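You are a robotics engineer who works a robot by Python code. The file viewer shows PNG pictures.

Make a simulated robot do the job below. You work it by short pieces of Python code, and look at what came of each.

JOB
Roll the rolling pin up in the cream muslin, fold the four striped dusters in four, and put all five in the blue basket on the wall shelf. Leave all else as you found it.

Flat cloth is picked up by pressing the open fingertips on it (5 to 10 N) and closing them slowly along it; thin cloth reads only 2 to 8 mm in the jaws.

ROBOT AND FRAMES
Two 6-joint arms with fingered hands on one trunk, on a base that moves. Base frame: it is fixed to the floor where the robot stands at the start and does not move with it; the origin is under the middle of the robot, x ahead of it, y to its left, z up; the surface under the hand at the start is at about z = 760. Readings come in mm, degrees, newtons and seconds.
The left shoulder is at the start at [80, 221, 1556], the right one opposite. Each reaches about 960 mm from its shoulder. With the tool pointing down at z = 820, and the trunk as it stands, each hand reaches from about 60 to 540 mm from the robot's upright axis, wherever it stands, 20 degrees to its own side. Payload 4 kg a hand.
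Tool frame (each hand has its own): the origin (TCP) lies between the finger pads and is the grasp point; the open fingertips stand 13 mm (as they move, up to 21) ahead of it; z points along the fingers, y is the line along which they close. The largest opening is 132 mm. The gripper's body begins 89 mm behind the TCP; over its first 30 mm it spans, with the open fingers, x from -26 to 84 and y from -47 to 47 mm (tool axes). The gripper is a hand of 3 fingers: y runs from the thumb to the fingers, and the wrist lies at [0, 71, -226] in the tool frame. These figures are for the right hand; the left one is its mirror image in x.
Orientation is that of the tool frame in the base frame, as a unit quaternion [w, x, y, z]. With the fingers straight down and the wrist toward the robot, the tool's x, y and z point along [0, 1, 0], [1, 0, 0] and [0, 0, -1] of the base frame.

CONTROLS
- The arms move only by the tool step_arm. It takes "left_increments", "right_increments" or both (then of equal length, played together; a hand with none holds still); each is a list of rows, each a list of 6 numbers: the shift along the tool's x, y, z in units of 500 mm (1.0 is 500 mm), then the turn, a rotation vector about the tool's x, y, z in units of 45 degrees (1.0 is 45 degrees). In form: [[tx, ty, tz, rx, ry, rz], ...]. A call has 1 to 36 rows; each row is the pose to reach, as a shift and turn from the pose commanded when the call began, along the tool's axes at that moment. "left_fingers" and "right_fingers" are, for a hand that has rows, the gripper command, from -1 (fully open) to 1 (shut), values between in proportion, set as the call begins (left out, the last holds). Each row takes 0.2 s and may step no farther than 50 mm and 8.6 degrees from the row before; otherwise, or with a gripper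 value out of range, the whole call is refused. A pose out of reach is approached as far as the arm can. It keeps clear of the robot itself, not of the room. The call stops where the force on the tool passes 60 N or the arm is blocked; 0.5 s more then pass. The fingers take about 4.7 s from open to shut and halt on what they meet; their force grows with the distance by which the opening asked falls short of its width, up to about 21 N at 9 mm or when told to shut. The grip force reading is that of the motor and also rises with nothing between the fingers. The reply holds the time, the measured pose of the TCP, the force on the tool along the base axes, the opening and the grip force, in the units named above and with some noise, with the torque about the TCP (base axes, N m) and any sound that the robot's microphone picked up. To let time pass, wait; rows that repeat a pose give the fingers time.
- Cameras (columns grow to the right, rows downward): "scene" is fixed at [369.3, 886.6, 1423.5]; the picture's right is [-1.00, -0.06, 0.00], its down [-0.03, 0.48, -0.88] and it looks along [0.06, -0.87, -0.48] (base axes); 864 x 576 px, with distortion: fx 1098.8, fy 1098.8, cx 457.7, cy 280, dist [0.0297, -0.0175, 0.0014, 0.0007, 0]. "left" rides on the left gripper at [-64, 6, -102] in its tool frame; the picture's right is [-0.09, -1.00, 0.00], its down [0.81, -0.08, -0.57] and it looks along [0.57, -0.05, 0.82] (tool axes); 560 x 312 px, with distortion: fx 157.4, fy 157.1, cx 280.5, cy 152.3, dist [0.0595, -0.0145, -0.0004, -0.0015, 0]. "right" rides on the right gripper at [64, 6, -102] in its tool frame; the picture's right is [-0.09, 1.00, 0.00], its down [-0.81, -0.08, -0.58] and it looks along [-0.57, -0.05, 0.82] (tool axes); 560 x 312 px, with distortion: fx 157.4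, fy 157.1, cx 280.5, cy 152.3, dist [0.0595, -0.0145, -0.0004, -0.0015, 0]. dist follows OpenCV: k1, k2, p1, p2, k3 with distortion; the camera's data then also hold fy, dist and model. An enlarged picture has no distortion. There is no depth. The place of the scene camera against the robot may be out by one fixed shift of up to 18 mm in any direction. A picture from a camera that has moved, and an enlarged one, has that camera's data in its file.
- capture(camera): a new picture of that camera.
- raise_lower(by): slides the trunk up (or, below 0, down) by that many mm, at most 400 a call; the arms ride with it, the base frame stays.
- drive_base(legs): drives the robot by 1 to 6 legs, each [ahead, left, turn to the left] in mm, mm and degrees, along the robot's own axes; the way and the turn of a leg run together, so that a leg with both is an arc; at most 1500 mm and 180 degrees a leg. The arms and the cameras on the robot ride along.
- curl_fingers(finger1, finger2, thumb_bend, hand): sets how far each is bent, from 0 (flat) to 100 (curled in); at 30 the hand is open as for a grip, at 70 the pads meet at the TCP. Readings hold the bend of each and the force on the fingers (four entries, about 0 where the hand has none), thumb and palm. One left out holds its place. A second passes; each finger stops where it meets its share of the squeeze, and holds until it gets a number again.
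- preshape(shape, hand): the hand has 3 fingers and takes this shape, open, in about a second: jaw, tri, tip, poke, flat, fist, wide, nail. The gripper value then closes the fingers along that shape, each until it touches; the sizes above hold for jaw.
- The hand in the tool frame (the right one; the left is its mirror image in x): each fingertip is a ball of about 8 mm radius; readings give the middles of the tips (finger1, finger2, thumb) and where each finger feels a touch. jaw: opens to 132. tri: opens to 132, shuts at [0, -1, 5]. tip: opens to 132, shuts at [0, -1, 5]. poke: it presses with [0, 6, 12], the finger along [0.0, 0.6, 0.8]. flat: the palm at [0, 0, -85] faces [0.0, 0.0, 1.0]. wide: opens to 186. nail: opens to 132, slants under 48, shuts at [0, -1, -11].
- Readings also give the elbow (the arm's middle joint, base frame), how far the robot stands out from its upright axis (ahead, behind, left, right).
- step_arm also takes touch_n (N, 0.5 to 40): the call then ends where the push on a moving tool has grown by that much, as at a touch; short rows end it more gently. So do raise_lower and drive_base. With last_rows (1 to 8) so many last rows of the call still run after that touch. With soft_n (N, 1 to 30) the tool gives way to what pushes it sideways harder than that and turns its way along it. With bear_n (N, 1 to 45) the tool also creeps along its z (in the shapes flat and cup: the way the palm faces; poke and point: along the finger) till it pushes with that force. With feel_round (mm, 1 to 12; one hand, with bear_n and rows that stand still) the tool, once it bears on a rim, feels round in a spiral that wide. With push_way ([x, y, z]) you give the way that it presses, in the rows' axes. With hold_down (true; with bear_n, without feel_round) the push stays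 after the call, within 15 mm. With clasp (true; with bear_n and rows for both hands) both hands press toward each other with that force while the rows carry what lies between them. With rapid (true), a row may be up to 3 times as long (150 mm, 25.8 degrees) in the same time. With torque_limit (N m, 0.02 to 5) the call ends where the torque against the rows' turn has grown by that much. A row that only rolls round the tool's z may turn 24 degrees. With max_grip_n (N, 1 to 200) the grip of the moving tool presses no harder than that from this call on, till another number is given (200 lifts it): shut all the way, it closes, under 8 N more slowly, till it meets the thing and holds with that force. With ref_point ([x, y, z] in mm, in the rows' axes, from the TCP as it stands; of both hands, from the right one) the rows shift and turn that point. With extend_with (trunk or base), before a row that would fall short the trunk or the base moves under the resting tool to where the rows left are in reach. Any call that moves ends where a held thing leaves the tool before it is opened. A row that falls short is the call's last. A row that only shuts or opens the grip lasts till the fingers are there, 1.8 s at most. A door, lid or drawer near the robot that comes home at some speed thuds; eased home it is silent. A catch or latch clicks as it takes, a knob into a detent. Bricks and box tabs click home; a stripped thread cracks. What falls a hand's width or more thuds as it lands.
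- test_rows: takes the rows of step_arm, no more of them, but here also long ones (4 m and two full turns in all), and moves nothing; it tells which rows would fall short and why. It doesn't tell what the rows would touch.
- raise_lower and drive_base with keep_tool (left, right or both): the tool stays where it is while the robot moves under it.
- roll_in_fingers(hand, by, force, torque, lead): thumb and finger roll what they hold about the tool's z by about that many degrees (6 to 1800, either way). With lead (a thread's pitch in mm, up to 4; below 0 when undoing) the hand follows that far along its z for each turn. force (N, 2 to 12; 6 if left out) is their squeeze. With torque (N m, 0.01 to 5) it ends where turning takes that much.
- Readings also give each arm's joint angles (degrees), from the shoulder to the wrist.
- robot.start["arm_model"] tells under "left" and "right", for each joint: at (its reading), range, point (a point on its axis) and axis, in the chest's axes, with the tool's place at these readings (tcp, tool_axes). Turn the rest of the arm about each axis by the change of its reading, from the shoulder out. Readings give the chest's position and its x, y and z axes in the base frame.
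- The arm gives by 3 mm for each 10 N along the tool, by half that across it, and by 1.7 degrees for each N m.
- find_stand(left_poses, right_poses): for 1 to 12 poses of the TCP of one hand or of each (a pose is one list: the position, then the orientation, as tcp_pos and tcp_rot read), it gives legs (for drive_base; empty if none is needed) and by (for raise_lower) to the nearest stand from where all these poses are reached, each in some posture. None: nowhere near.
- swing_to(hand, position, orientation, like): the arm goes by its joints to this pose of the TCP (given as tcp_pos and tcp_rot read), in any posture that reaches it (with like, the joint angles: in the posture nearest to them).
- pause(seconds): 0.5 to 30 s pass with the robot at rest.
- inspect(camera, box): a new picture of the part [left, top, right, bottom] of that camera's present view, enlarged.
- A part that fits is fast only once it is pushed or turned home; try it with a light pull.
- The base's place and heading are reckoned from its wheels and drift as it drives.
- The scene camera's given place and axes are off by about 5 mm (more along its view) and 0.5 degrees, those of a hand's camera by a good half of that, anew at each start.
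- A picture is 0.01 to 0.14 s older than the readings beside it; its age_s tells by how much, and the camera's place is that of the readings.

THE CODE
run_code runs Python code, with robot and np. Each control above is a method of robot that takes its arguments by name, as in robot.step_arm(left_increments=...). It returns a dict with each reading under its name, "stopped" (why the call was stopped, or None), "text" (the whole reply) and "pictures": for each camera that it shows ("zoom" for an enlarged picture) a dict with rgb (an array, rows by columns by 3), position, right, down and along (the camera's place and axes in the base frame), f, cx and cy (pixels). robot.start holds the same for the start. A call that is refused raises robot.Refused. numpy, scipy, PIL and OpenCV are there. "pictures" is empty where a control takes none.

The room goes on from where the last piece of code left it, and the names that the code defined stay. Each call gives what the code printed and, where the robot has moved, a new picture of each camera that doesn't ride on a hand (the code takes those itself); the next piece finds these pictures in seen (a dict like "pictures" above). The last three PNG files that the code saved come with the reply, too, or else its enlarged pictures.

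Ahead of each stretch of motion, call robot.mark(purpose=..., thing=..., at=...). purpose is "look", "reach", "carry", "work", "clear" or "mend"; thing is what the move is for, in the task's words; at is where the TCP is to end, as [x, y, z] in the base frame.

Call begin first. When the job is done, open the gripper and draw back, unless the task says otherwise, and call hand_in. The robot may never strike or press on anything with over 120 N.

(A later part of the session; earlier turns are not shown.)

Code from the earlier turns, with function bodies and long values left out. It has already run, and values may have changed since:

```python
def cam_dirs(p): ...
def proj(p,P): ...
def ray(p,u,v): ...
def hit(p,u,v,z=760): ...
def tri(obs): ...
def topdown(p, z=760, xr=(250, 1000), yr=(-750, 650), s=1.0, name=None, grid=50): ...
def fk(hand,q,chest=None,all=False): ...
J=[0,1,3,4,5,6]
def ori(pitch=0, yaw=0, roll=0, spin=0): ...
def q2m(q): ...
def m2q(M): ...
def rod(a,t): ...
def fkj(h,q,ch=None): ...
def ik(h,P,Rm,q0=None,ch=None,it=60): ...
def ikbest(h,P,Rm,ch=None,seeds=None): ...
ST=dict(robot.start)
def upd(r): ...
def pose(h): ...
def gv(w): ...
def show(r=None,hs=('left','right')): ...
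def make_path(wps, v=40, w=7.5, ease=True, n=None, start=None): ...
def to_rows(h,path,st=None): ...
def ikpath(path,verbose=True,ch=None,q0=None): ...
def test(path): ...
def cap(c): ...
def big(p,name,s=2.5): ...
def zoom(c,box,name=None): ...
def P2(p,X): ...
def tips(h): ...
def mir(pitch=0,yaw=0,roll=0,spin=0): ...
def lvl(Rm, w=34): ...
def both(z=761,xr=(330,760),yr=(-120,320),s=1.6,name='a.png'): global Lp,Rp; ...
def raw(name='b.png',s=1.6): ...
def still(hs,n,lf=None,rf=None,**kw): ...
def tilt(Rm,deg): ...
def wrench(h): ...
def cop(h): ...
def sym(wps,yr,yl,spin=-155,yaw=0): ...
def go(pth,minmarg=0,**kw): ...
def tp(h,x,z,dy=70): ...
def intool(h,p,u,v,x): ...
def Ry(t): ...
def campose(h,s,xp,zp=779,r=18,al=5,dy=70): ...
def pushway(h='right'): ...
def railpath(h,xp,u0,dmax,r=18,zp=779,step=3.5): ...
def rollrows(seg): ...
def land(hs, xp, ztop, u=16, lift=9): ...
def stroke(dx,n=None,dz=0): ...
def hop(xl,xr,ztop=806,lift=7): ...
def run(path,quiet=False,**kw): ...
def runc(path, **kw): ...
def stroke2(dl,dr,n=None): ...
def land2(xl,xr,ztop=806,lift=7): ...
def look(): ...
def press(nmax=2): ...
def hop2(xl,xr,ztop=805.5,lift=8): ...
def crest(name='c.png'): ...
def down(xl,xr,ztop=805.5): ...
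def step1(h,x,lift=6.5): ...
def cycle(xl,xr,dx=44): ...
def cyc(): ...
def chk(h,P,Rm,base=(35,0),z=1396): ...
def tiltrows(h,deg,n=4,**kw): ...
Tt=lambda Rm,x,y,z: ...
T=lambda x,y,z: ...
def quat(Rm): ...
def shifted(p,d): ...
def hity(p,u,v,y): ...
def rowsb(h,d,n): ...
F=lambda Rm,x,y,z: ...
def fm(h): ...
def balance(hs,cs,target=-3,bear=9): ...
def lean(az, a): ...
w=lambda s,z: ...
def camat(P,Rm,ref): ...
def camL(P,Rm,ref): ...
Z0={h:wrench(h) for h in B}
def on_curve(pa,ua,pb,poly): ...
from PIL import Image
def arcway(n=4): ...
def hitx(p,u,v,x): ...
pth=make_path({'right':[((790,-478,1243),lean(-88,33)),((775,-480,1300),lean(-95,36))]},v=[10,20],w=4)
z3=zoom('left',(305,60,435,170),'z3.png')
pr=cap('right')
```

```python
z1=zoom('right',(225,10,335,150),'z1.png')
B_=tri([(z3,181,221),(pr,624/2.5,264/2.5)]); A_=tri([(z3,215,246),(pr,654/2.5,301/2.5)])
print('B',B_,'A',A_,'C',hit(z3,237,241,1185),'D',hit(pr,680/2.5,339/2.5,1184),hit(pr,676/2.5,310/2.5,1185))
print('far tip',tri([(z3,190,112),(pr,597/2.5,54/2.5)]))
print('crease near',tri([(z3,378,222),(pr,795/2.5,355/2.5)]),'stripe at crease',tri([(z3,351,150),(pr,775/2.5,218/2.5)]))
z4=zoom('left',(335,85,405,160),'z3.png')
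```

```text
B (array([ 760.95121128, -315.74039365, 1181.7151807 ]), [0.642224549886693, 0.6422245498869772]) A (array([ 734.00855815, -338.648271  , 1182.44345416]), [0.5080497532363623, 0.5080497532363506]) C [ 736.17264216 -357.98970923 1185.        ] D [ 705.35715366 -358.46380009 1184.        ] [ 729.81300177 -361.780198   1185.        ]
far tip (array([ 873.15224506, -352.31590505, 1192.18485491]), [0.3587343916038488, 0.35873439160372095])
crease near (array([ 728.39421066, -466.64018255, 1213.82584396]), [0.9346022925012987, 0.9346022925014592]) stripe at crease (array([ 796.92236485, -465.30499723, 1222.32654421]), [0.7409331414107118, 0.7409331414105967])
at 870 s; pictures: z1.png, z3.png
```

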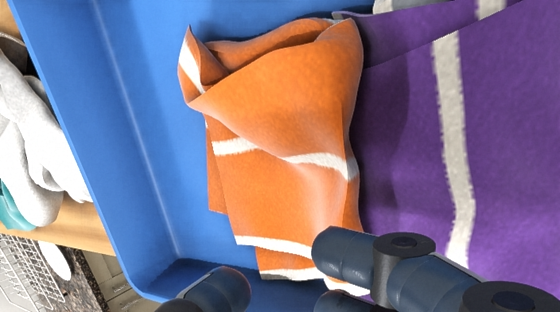

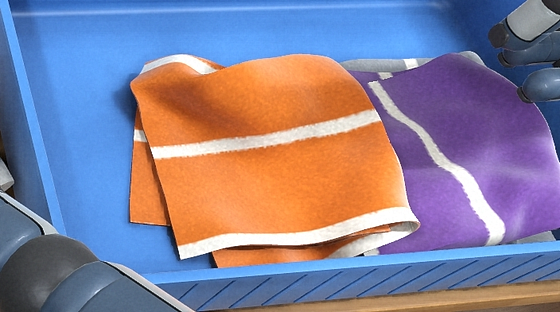

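```python
q0=np.array(ST['right_joint angles'],float)
for az in (-90,-100,-110,-120):
    row=[]
    for a in (10,15,20,25):
        q,e,m=ik('right',np.array([776,-322,1196.]),lean(az,a),q0.copy()); row.append((a,int(m),int(q[3]),int(q[5]),round(e)))
    print(az,row)
a=topdown(z4,1184,(690,900),(-490,-280),2.5); b=topdown(z1,1184,(690,900),(-490,-280),2.5)
Image.fromarray(np.hstack([a,b])).save('td.png')
```

```text
-90 [(10, 23, 47, -91, 0), (15, 24, 48, -90, 0), (20, 25, 48, -89, 0), (25, 26, 47, -88, 0)]
-100 [(10, 28, 55, -86, 0), (15, 29, 57, -85, 0), (20, 31, 58, -83, 0), (25, 32, 59, -82, 0)]
-110 [(10, 32, 62, -82, 0), (15, 34, 65, -80, 0), (20, 36, 67, -78, 0), (25, 39, 68, -75, 0)]
-120 [(10, 34, 67, -77, 0), (15, 35, 71, -75, 0), (20, 37, 73, -72, 0), (25, 39, 75, -69, 0)]
at 870 s; pictures: td.png
```

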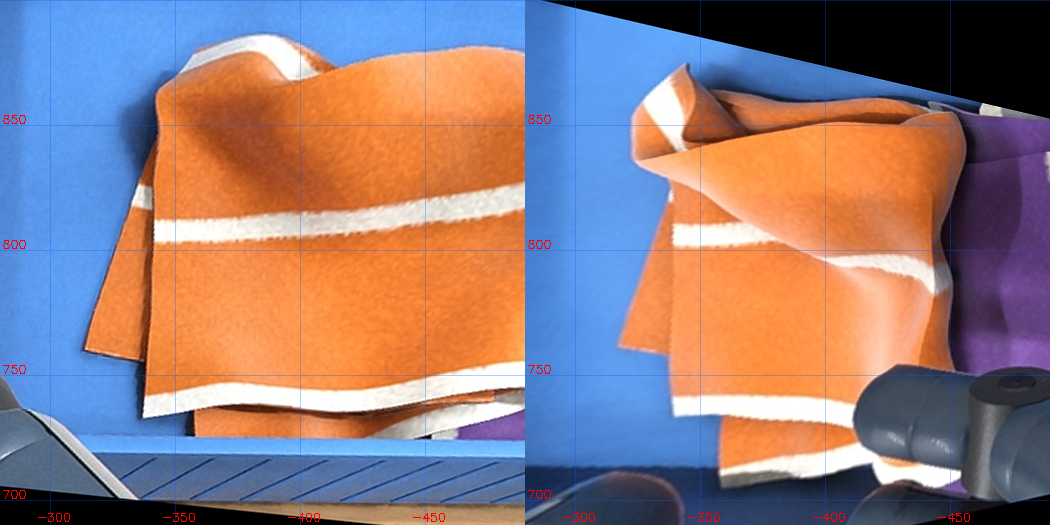

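```python
robot.mark(purpose='mend',thing='orange striped duster',at=[770,-345,1198])
Rn=lean(-100,10)
pth=make_path({'right':[((781,-370,1280),lean(-100,20)),((783,-324,1240),Rn),((783,-322,1204),Rn)]},v=[30,22,12],w=5)
ikpath(pth); r=go(pth,rf=4)
r=still(['right'],2); Z0['right']=wrench('right')
r=still(['right'],6,bear_n=3)
print(tips('right'))
pl=cap('left'); z3=zoom('left',(320,70,420,165),'z3.png'); pr=cap('right'); big(pr,'r.png')
```

```text
right rows 12 min margin 16 at 0 max err 0.1 max dq 6 q_end [-13  55  53  46 -86 118] wrist end [ 764. -429. 1414.] wrist xmax [ 764. -430. 1436.]
t 873.9 stopped: None | base [36.2, -342.4, -0.9] chest [40.1, -341.3, 1522.3]
  right [782.6, -322.1, 1204.7] F [0.0, 0.2, 0.7] w 5.2 gf 0.0 ff [0.0, 0.0, 0.0, 0.0, 0.1, 0.1] q [-13  54  56  46 -87 119]
t 874.4 stopped: None | base [36.2, -342.4, -0.9] chest [40.1, -341.2, 1522.3]
  right [782.5, -322.2, 1204.6] F [0.1, 0.4, 0.8] w 5.2 gf 0.1 ff [0.0, 0.1, 0.0, 0.0, 0.1, 0.0] q [-13  54  56  46 -87 119]
t 875.9 stopped: None | base [36.2, -342.4, -0.9] chest [40.1, -341.3, 1522.3]
  right [782.8, -321.7, 1200.8] F [-0.3, 0.1, 0.7] w 5.2 gf 0.1 ff [0.0, 0.1, 0.1, 0.0, 0.1, 0.1] q [-13  54  56  46 -87 118]
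[[ 792.78937148 -332.83309003 1194.29717263]
 [ 769.70732519 -327.805379   1193.90825033]
 [ 784.76642802 -310.20806989 1199.22878923]]
at 876 s; pictures: scene, z3.png, r.png
```

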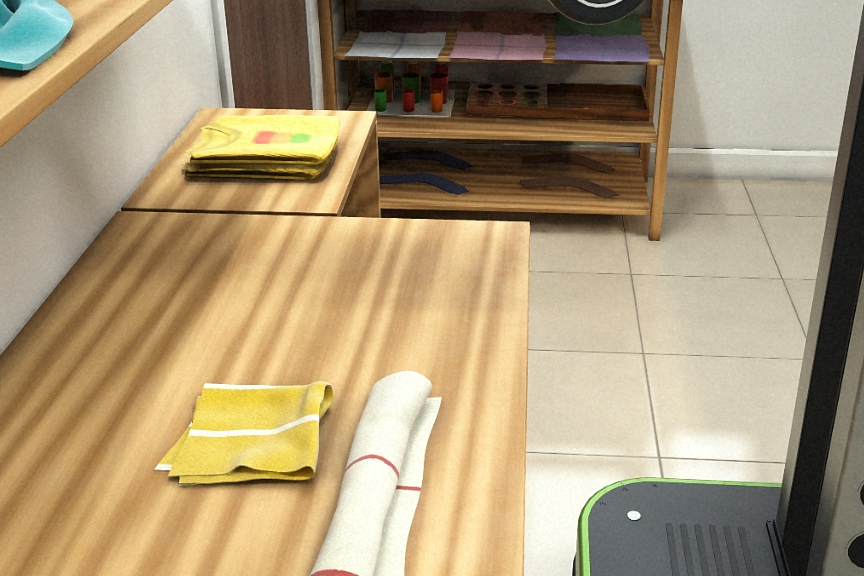

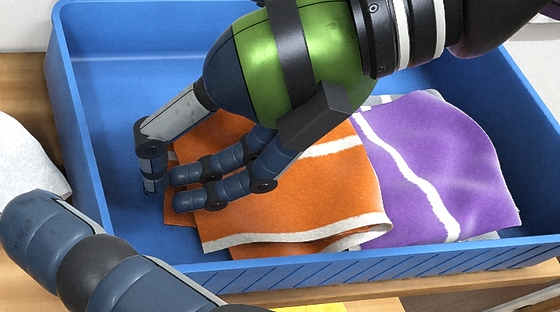

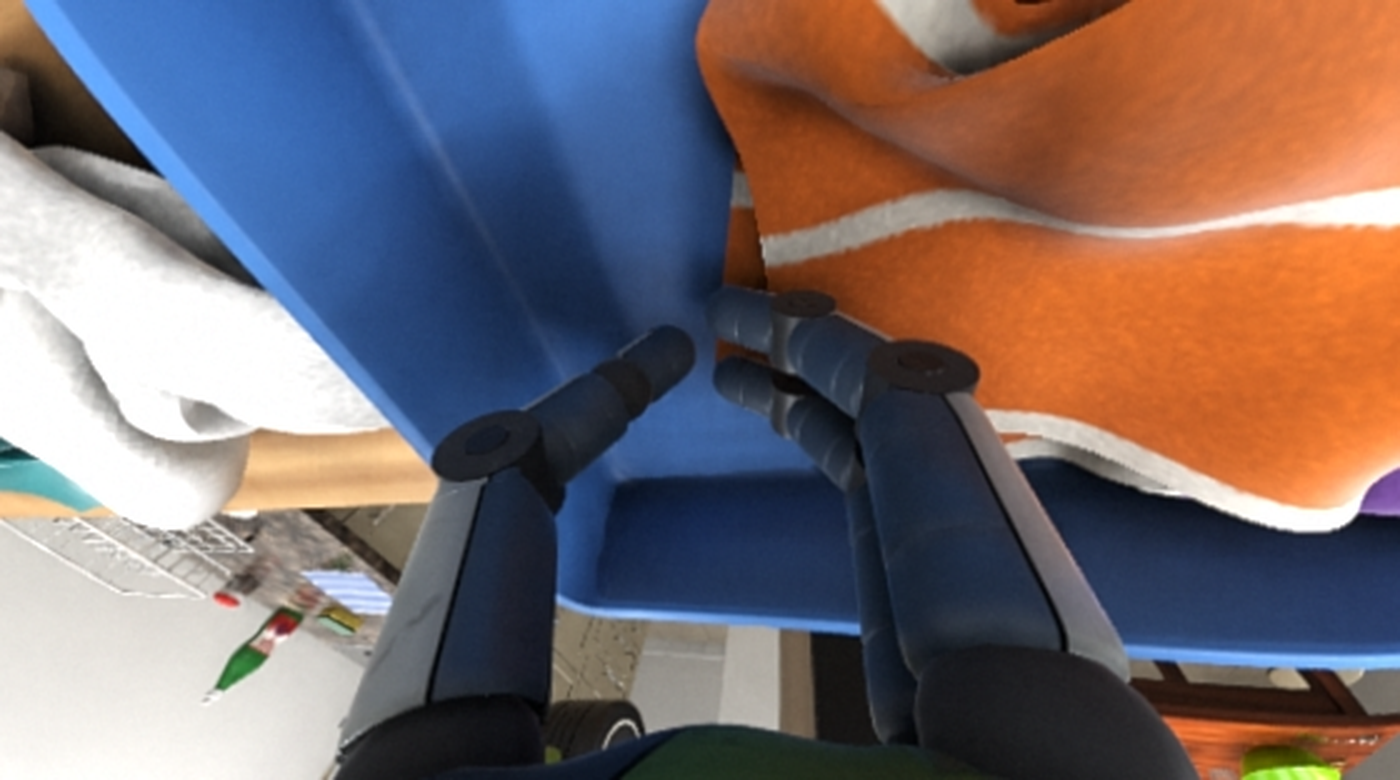

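```python
P,Rm=pose('right')
dn=Rm.T@np.array([0,0,-1.])
r=upd(robot.step_arm(right_increments=[list(dn*k/500)+[0,0,0] for k in (1.2,2.4,3.6,4.8,6,7.2)],touch_n=3)); show(r,['right'])
d=Rm.T@np.array([-12,-24,0.])
r=upd(robot.step_arm(right_increments=[list(d*k/6/500)+[0,0,0] for k in range(1,7)],bear_n=3)); show(r,['right'])
pl=cap('left'); z3=zoom('left',(320,70,420,165),'z3.png'); pr=cap('right'); big(pr,'r.png')
```

```text
t 878.1 stopped: stopped in row 6 (right hand): the force on the tool changed by as much as was asked; the commanded pose now lies on the row's line, as far along as the tool got | base [36.2, -342.4, -0.9] chest [39.9, -341.1, 1522.3]
  right [782.3, -321.9, 1195.7] F [0.3, 0.8, 2.9] w 4.5 gf 0.1 ff [0.0, 0.0, 0.0, 0.0, 0.1, 0.0] q [-13  54  55  46 -87 118]
t 879.9 stopped: None | base [36.2, -342.4, -0.9] chest [39.2, -341.1, 1522.3]
  right [770.7, -344.8, 1195.5] F [0.3, 1.5, 5.7] w 4.0 gf 0.2 ff [0.1, 0.0, 0.0, 0.1, 0.1, 0.0] q [-11  51  61  46 -90 119]
at 880 s; pictures: scene, z3.png, r.png
```

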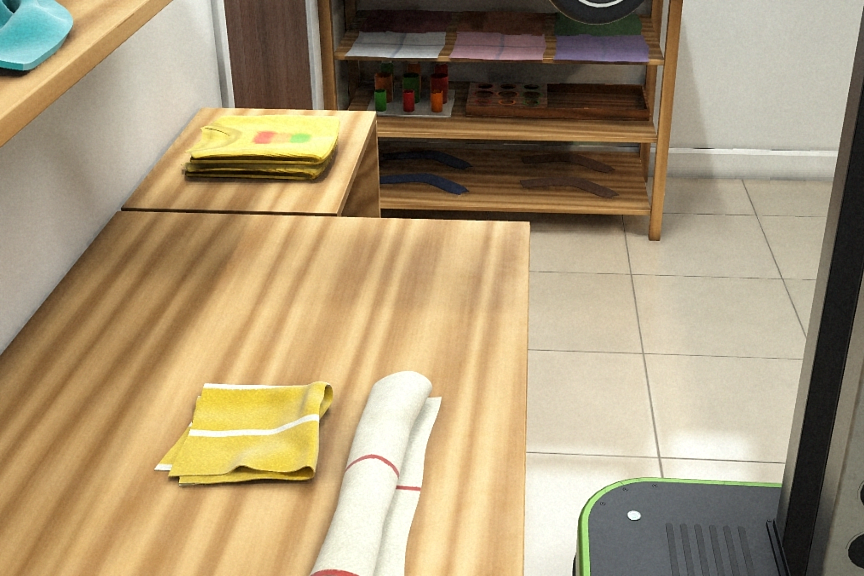

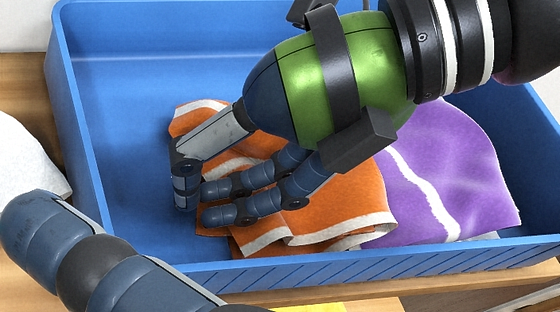

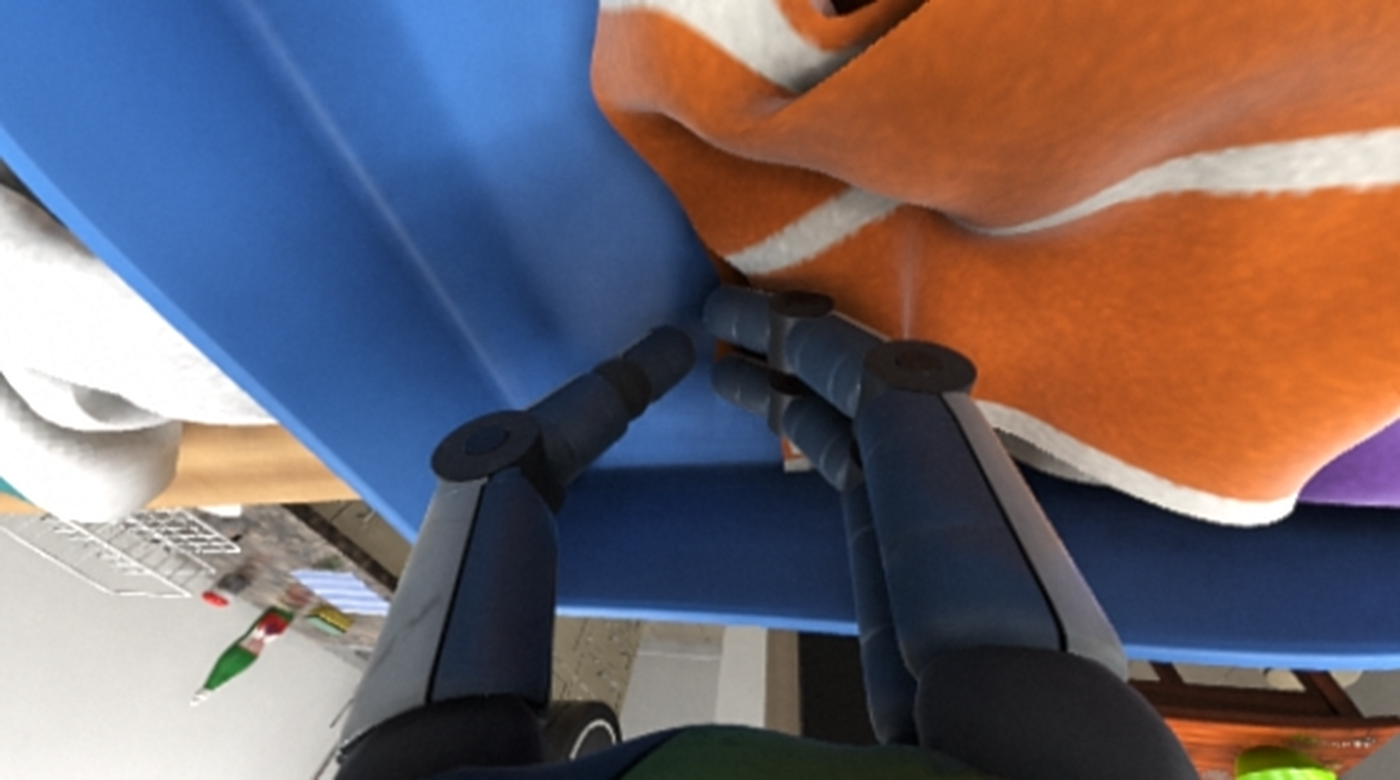

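```python
robot.mark(purpose='clear',thing='orange striped duster',at=[740,-400,1310])
pth=make_path({'right':[((771,-342,1225),Rn),((765,-360,1275),lean(-102,20)),((745,-410,1310),lean(-106,32))]},v=[10,24,28],w=5)
ikpath(pth); r=go(pth)
pl=cap('left'); z3=zoom('left',(335,85,405,160),'z3.png'); pr=cap('right'); big(pr,'r.png')
a=topdown(z3,1184,(690,900),(-490,-280),2.5); b=topdown(pr,1184,(690,900),(-490,-280),2.5)
Image.fromarray(np.hstack([a,b])).save('td.png')
```

```text
right rows 10 min margin 23 at 5 max err 0.1 max dq 5 q_end [  1  45  83  67 -90 130] wrist end [ 696. -583. 1464.] wrist xmax [ 752. -449. 1434.]
t 882.5 stopped: None | base [36.2, -342.4, -0.9] chest [39.7, -342.1, 1522.3]
  right [744.3, -410.7, 1308.2] F [0.5, 0.2, 0.8] w 5.0 gf 0.0 ff [0.0, 0.0, 0.0, 0.1, 0.0, 0.0] q [  1  44  84  68 -91 130]
at 882 s; pictures: scene, z3.png, r.png, td.png
```

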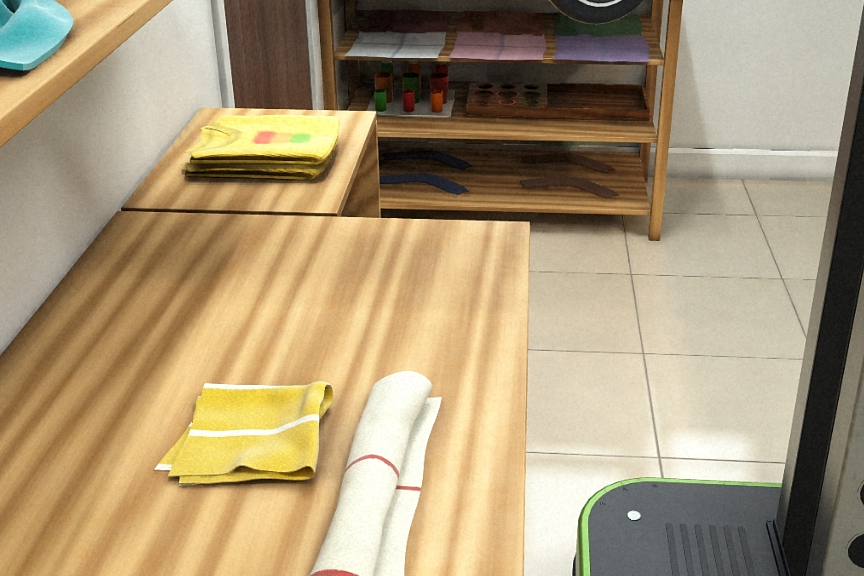

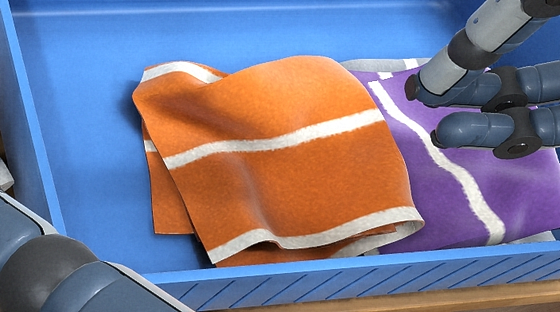

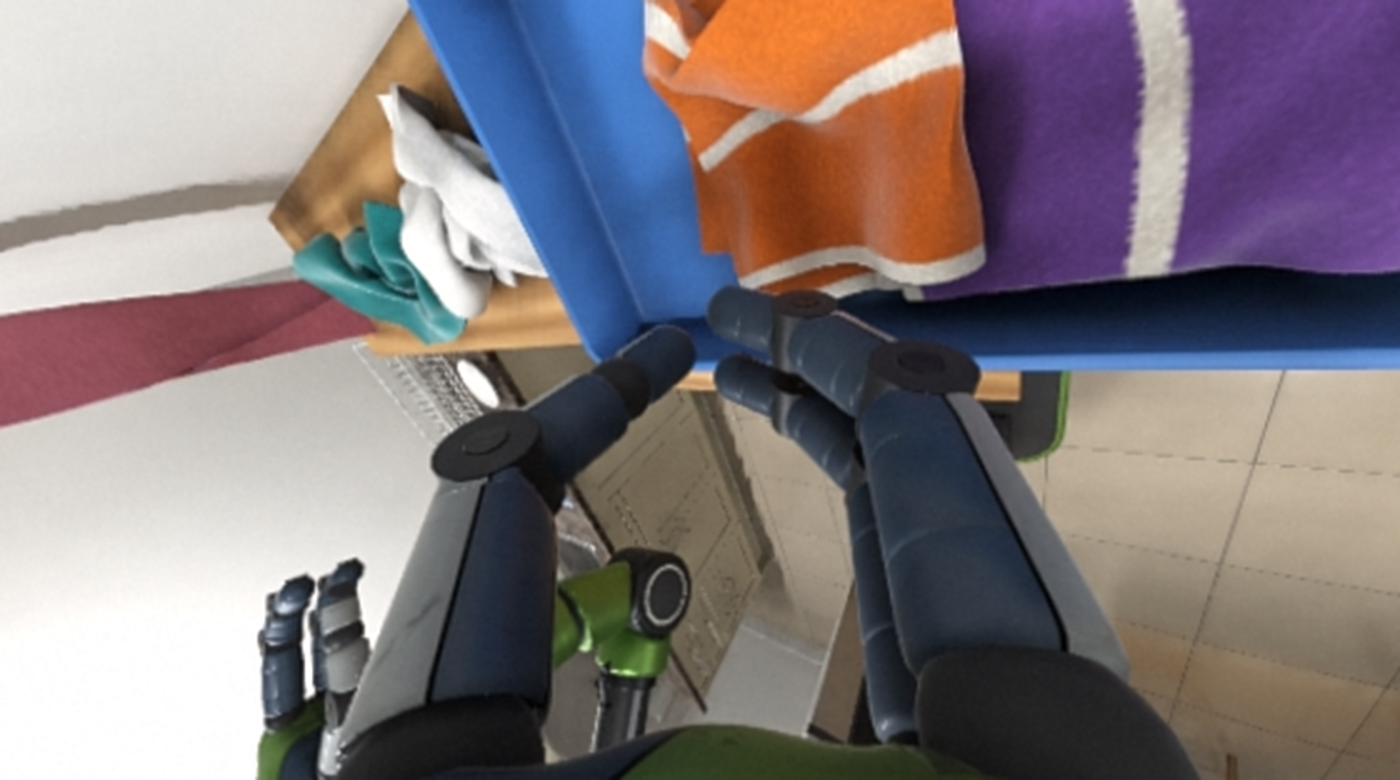

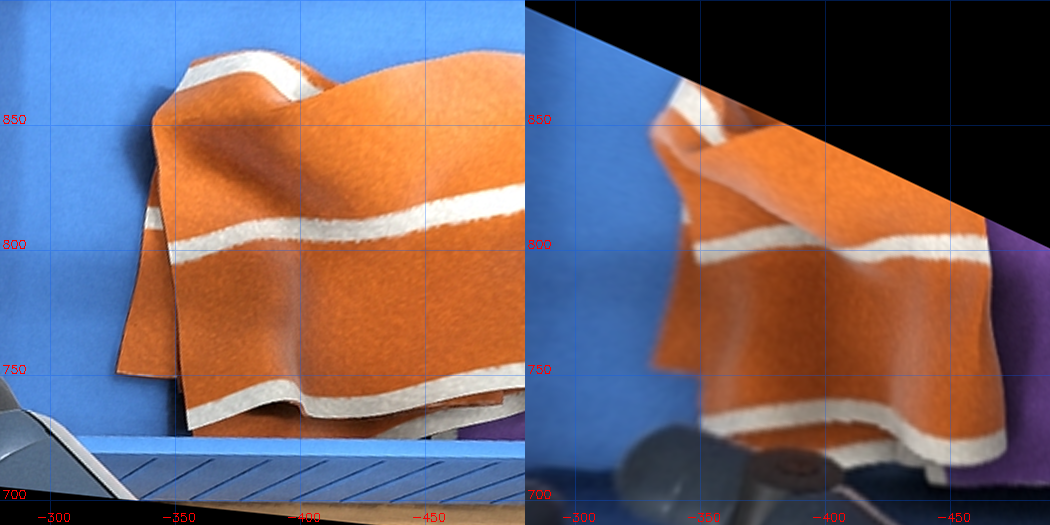

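```python
ch={'p':np.array([40,-152.,1412]),'R':np.eye(3)}
q,e,m=ik('right',np.array([625,-38,778.]),lean(-90,0),np.array([-22,28,0,54,40,-74,96.]),ch); print('pick',np.round(q[J]),e,m)
for by in (-152,-230,-342):
    ch={'p':np.array([40,by,1522.]),'R':np.eye(3)}
    print(by,[ (int(ik('right',np.array(P,float),R_,np.array([0,56,0,46,84,-93,103.]),ch)[2])) for P,R_ in [((790,-310,1392),lean(-90,46)),((790,-320,1310),lean(-90,46)),((790,-420,1235),lean(-90,35))]])
robot.mark(purpose='reach',thing='yellow striped duster',at=[600,-100,940])
pth=make_path({'right':[((640,-415,1305),lean(-112,42)),((572,-385,1195),lean(-112,40)),((580,-320,1075),lean(-104,26)),((598,-290,1040),lean(-96,14))]},v=[38,38,40,30],w=6)
ikpath(pth); r=go(pth,rf=45)
r=upd(robot.raise_lower(by=-110)); show(r)
r=upd(robot.drive_base(legs=[[-3,190,0]])); show(r)
pr=cap('right'); big(pr,'r.png'); z2=zoom('scene',(130,350,370,510),'z2.png')
```

```text
pick [-27.  37.  36.  41. -60. 100.] 0.007992918788335112 34.478346579551484
-152 [11, 11, 0]
-230 [17, 17, 10]
-342 [26, 26, 18]
right rows 15 min margin 25 at 0 max err 0.0 max dq 10 q_end [-19  19  87  48 -82 118] wrist end [ 585. -413. 1242.] wrist xmax [ 678. -587. 1458.]
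t 886.7 stopped: None | base [36.2, -342.4, -0.9] chest [38.9, -341.3, 1522.3]
  right [598.9, -288.8, 1040.5] F [0.4, 0.4, 0.6] w 45.4 gf 0.1 ff [0.2, 0.1, 0.1, 0.0, 0.1, 0.0] q [-19  19  88  48 -82 118]
t 888.7 stopped: None | base [36.2, -342.4, -0.9] chest [38.4, -341.4, 1413.1]
  left [640.3, -146.1, 1300.9] F [-0.3, -0.6, 2.7] w 6.1 gf 0.0 ff [0.0, 0.1, 0.0, 0.0, 0.1, 0.0] q [  14   28  134   62 -105   94]
  right [598.3, -288.9, 930.6] F [0.2, 0.3, 1.0] w 45.4 gf 0.1 ff [0.0, 0.0, 0.1, 0.0, 0.0, 0.0] q [-19  19  88  48 -82 118]
t 891.2 stopped: None | base [34.6, -155.1, -0.4] chest [36.6, -152.9, 1413.0]
  left [637.0, 47.4, 1300.5] F [-0.3, -1.2, 2.0] w 6.1 gf 0.0 ff [0.0, 0.0, 0.0, 0.1, 0.1, 0.0] q [  14   28  134   62 -105   94]
  right [596.1, -95.9, 930.5] F [0.1, 0.3, 0.9] w 45.4 gf 0.0 ff [0.0, 0.1, 0.0, 0.0, 0.1, 0.1] q [-19  19  88  48 -82 118]
at 891 s; pictures: scene, r.png, z2.png
```

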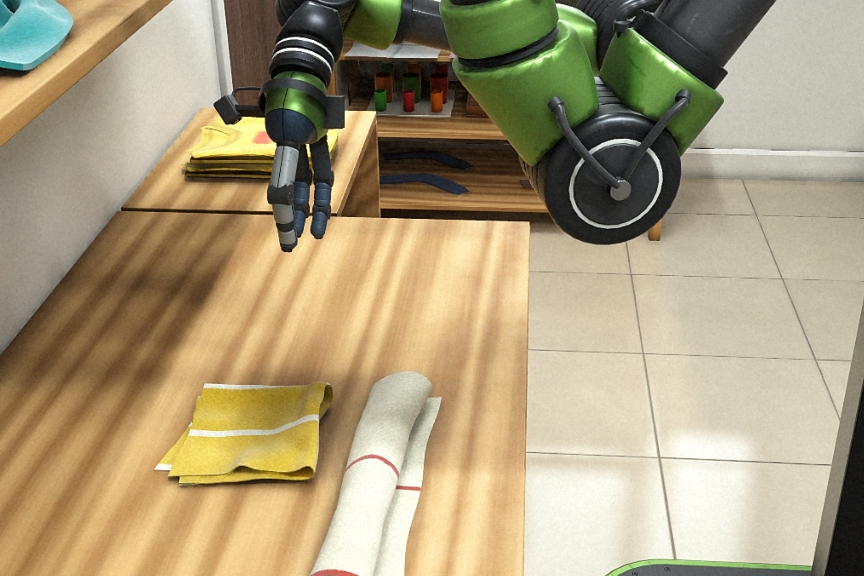

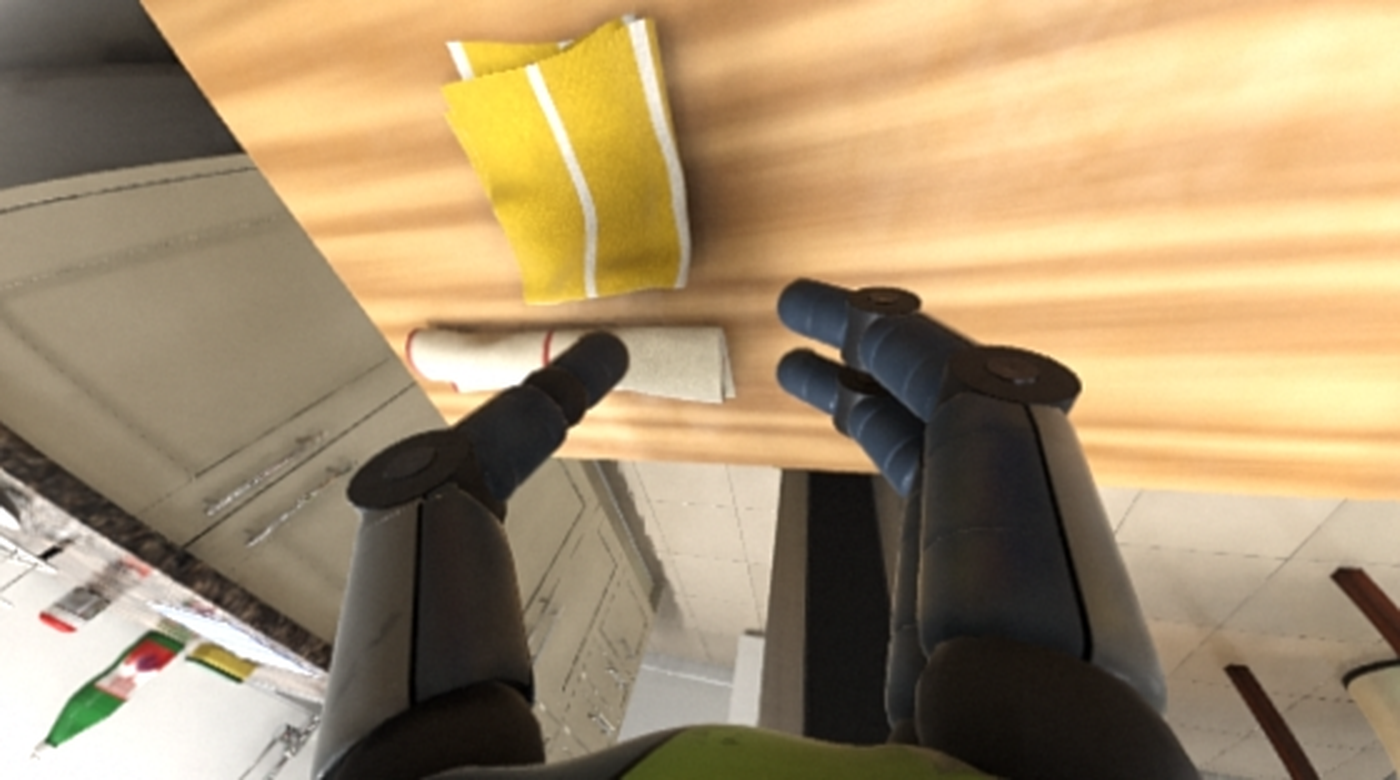

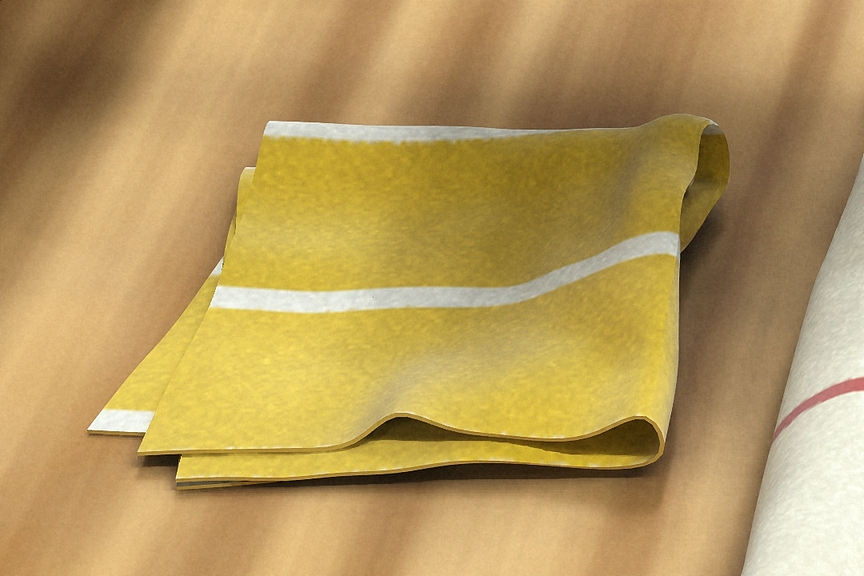

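```python
z1=zoom('right',(170,0,300,130),'z1.png')
a=topdown(z1,776,(520,740),(-110,120),2.5); b=topdown(z1,764,(520,740),(-110,120),2.5)
Image.fromarray(np.hstack([a,b])).save('td.png')
print('far end top',tri([(pr,636/2.5,20/2.5),(z2,266,128)]))
print('mid stripe far',tri([(pr,531/2.5,66/2.5),(z2,213,297)]))
print('top corner',tri([(pr,443/2.5,86/2.5),(z2,138,452)]),'low corner',tri([(pr,447/2.5,43/2.5),(z2,88,431)]))
print('near stripe',tri([(pr,681/2.5,287/2.5),(z2,708,124)]))
for uv in [(655,19),(668,100),(686,190),(692,250),(688,285)]: print(np.round(hit(pr,uv[0]/2.5,uv[1]/2.5,775)))
```

```text
far end top (array([694.91378284, -44.19085609, 775.9572308 ]), [2.0471545558387167, 2.047154555838942])
mid stripe far (array([691.52051083,  25.84706232, 767.92208246]), [1.8374735508087716, 1.8374735508087037])
top corner (array([693.86748815,  90.08014543, 765.85935894]), [2.1471487445515045, 2.147148744551633]) low corner (array([711.48862117,  77.46917324, 761.90748137]), [2.088754694119775, 2.0887546941199724])
near stripe (array([563.25414378, -38.50899969, 786.28143143]), [0.8406329544579841, 0.8406329544579153])
[695. -53. 775.]
[664. -52. 775.]
[620. -52. 775.]
[584. -48. 775.]
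[561. -39. 775.]
at 891 s; pictures: z1.png, td.png
```

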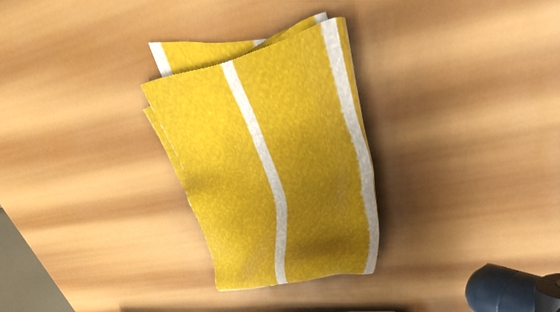

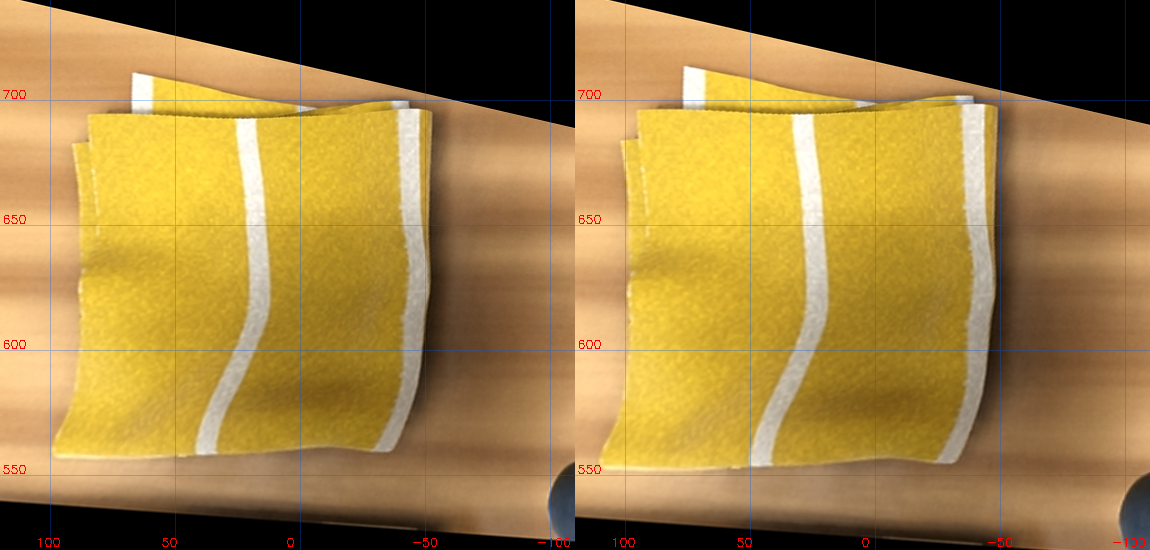

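```python
robot.mark(purpose='reach',thing='yellow striped duster',at=[628,-33,779])
Rg=tilt(lean(-90,0),1.8)
pth=make_path({'right':[((622,-42,850),tilt(lean(-91,3),1.8)),((628,-34,812),Rg),((628,-34,792),Rg)]},v=[30,20,10],w=5)
ikpath(pth); r=go(pth)
r=still(['right'],2); Z0['right']=wrench('right')
pr=cap('right'); big(pr,'r.png'); z2=zoom('scene',(130,330,370,490),'z2.png'); print(tips('right'))
```

```text
right rows 10 min margin 35 at 0 max err 0.0 max dq 8 q_end [-27  38  37  43 -61 100] wrist end [ 628. -112. 1015.] wrist xmax [ 628. -112. 1017.]
t 893.6 stopped: None | base [34.6, -155.1, -0.4] chest [37.1, -151.6, 1413.0]
  right [628.2, -33.2, 791.3] F [-0.2, 0.3, 0.3] w 45.4 gf 0.2 ff [0.0, 0.0, 0.0, 0.0, 0.1, 0.0] q [-28  37  40  42 -62 101]
t 894.0 stopped: None | base [34.6, -155.1, -0.4] chest [37.0, -151.7, 1413.0]
  right [628.4, -33.3, 791.4] F [-0.3, 0.5, 0.9] w 45.4 gf 0.0 ff [0.0, 0.0, 0.1, 0.1, 0.1, 0.0] q [-28  37  40  42 -62 101]
[[640.65901003 -62.71003442 785.75583945]
 [616.05883688 -62.63687892 785.05860994]
 [628.23532402  -0.92402173 789.53481565]]
at 894 s; pictures: scene, r.png, z2.png
```

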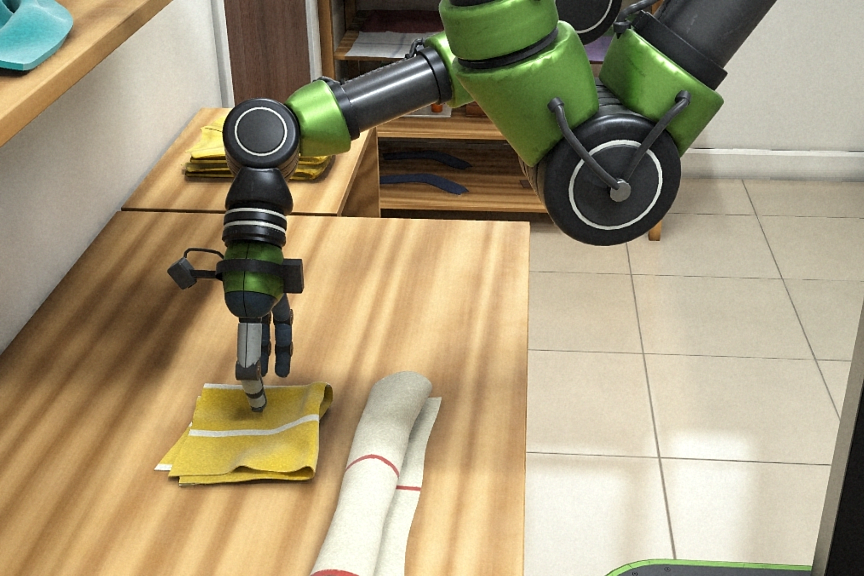

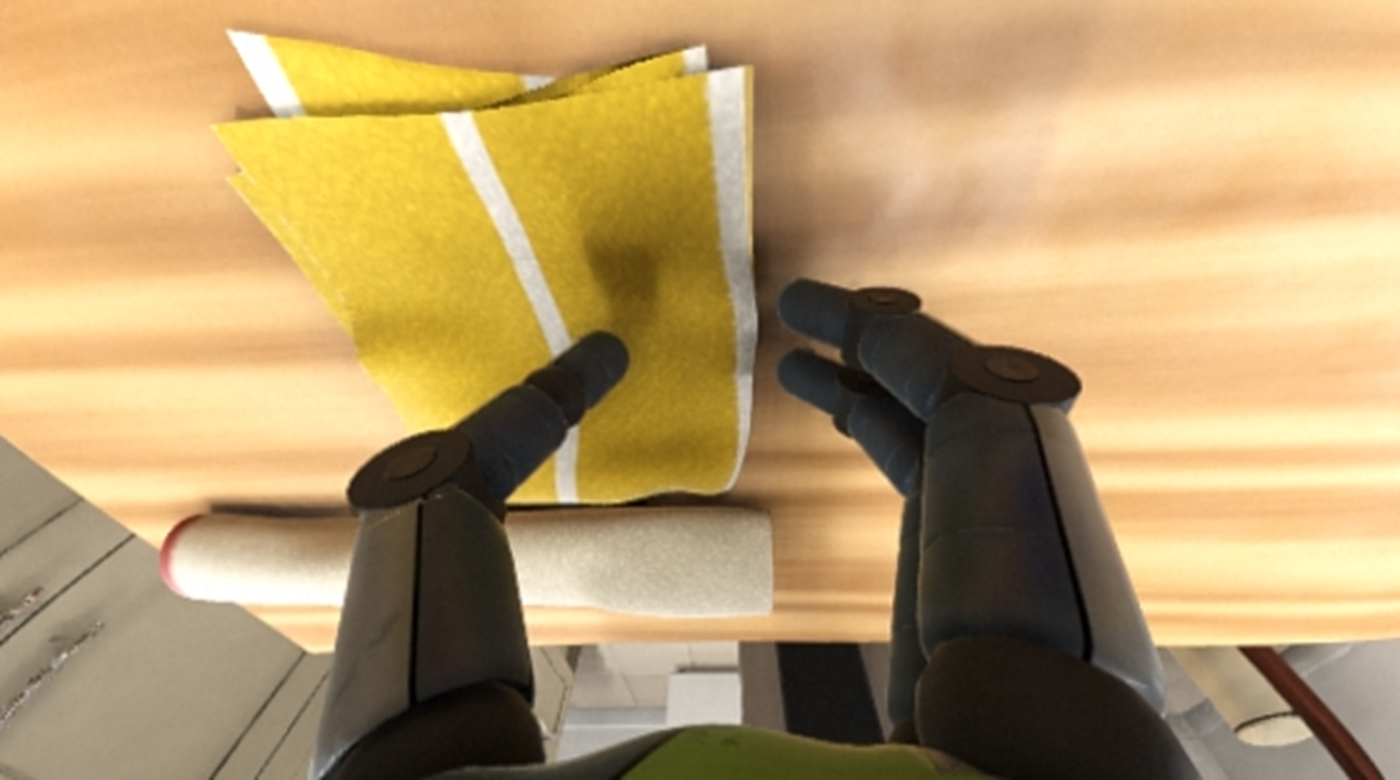

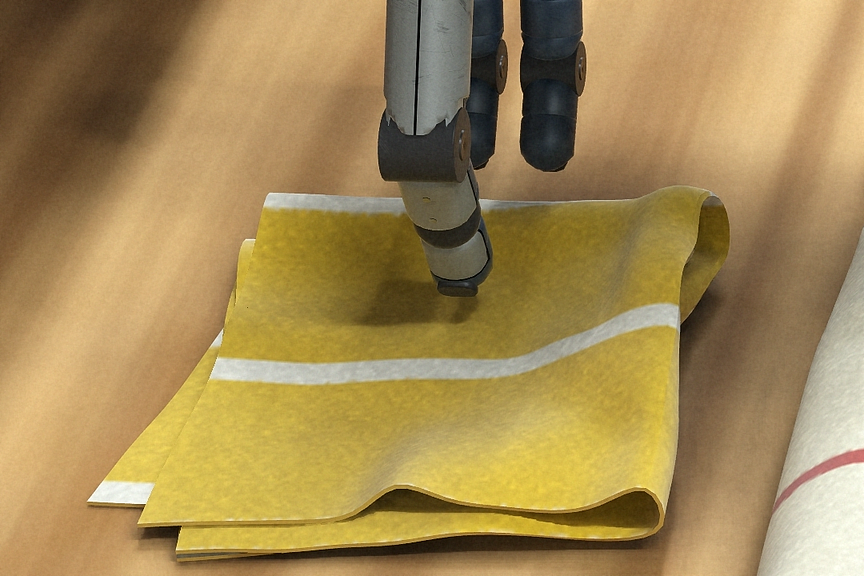

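```python
print(hit(pr,757/2.5,330/2.5,772))
robot.mark(purpose='work',thing='yellow striped duster',at=[628,-33,776])
r=upd(robot.step_arm(right_increments=[[0,0,5/500,0,0,0],[0,0,10/500,0,0,0],[0,0,13/500,0,0,0]]))
r=still(['right'],6,bear_n=8)
print(cop('right'),tips('right'))
```

```text
[626.26587378 -51.49188501 772.        ]
t 896.8 stopped: None | base [34.6, -155.1, -0.4] chest [35.7, -152.0, 1413.1]
  right [629.6, -32.0, 776.1] F [-1.3, -0.8, 9.0] w 44.1 gf 0.1 ff [2.7, 2.2, 0.0, 0.0, 0.1, 0.0] q [-27  40  31  45 -58  96]
{'f': array([-1. ,  1. , -8.1]), 'm': array([-0.05 , -0.05 , -0.008]), 'y': np.float64(4.5), 'x': np.float64(-4.6)} [[ 6.41676163e+02 -6.28340342e+01  7.68471198e+02]
 [ 6.17270648e+02 -6.13237089e+01  7.69675268e+02]
 [ 6.29443024e+02 -3.96089638e-01  7.73572509e+02]]
at 897 s; pictures: scene
```

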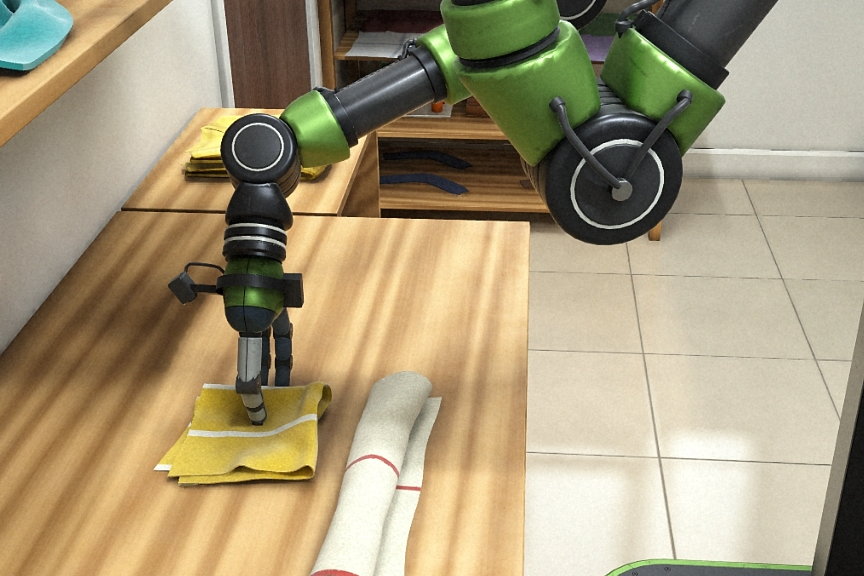

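```python
r=upd(robot.step_arm(right_increments=[[0,0,0,-0.6/45*min(1,(i+1)/2),0,0] for i in range(9)],right_fingers=1,bear_n=8,max_grip_n=10)); show(r,['right'])
print(ST['right_fingertips'])
pr=cap('right'); big(pr,'r.png'); z2=zoom('scene',(130,330,370,490),'z2.png')
```

```text
t 899.4 stopped: None | base [34.6, -155.1, -0.4] chest [36.3, -151.5, 1413.0]
  right [630.2, -31.1, 775.2] F [-0.6, 0.6, 6.7] w 9.2 gf 10.4 ff [0.0, 0.1, 0.0, 0.0, 0.1, 0.0] q [-28  40  30  44 -57  96]
[[11.7, 2.5, 3.9], [-13.3, 1.3, 5.3], [0.4, -19.1, 1.9]]
at 899 s; pictures: scene, r.png, z2.png
```

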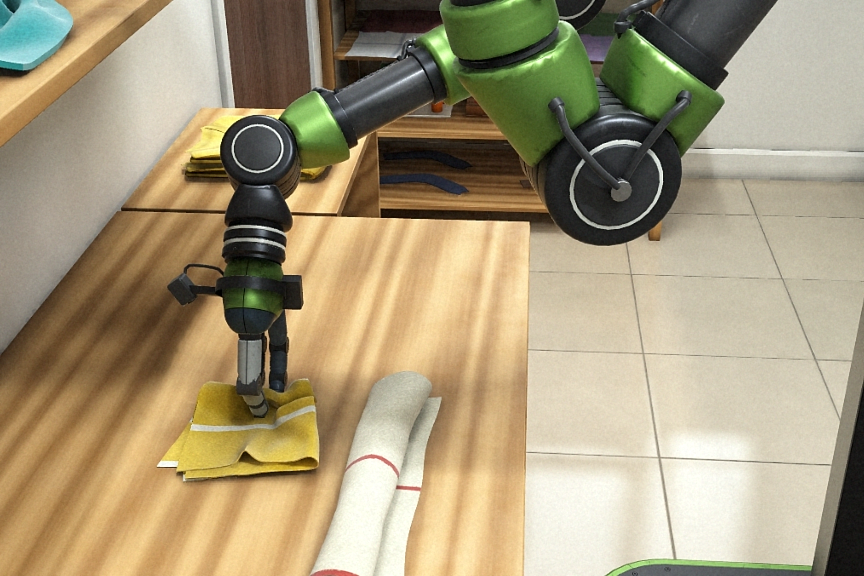

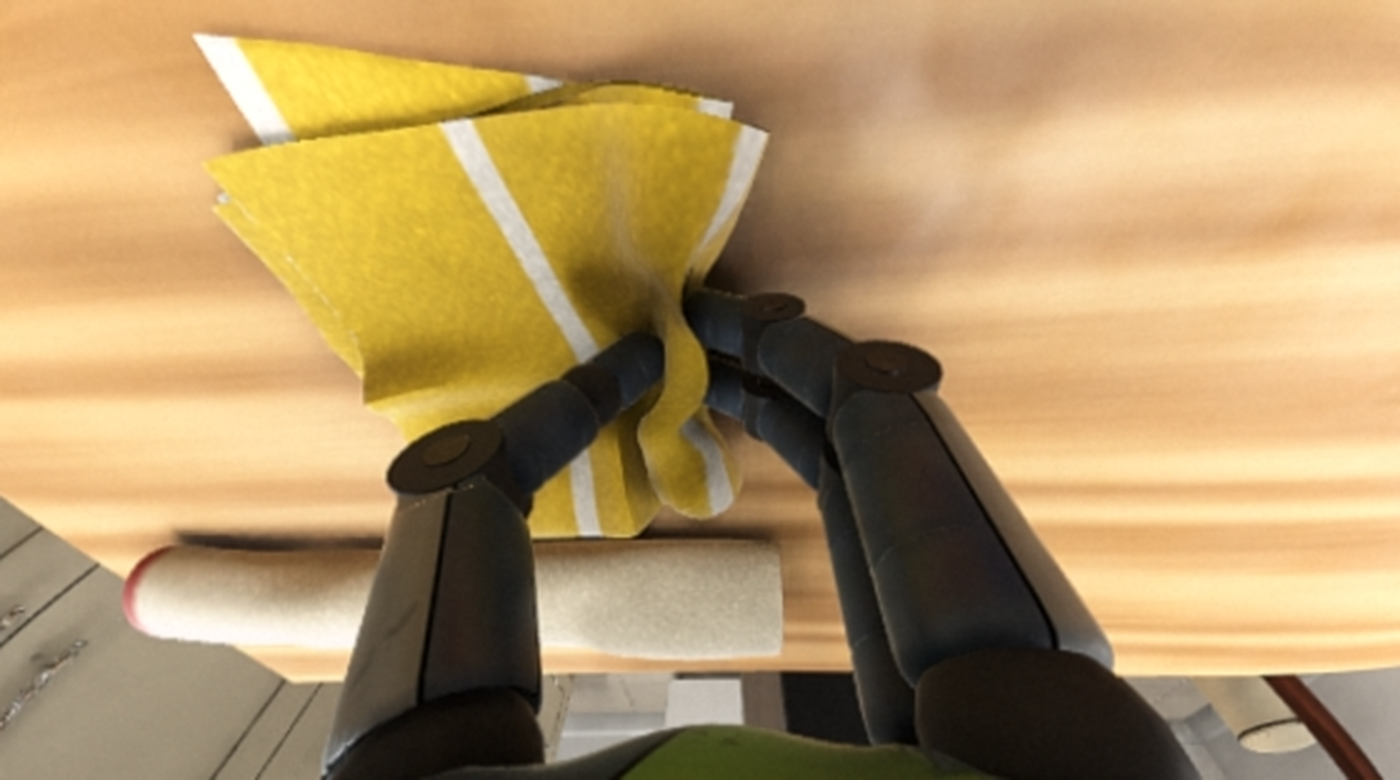

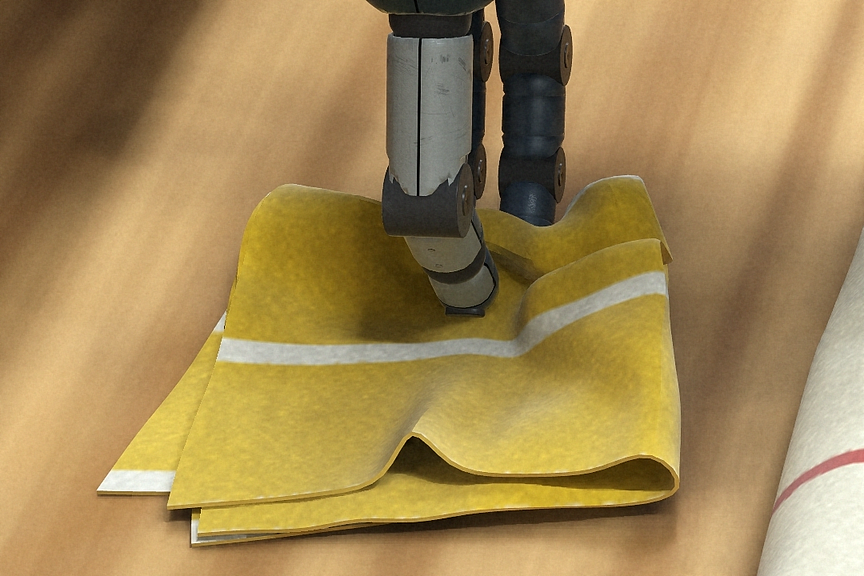

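```python
robot.mark(purpose='carry',thing='yellow striped duster',at=[580,-100,960])
pth=make_path({'right':[((629,-28,835),Rg),((615,-45,915),lean(-92,20)),((580,-100,960),lean(-102,38))]},v=[14,20,22],w=5)
ikpath(pth); r=go(pth)
pr=cap('right'); big(pr,'r.png'); z2=zoom('scene',(190,170,410,370),'z2.png')
```

```text
right rows 15 min margin 27 at 0 max err 0.0 max dq 7 q_end [-11   9  95  72 -71 109] wrist end [ 540. -290. 1094.] wrist xmax [ 630. -107. 1011.]
t 902.8 stopped: None | base [34.6, -155.1, -0.4] chest [36.4, -152.4, 1413.0]
  right [578.1, -100.6, 958.6] F [0.4, 0.6, 1.2] w 5.0 gf 10.2 ff [0.0, 0.0, 0.1, 0.0, 0.0, 0.0] q [-12   8  96  71 -71 110]
at 903 s; pictures: scene, r.png, z2.png
```

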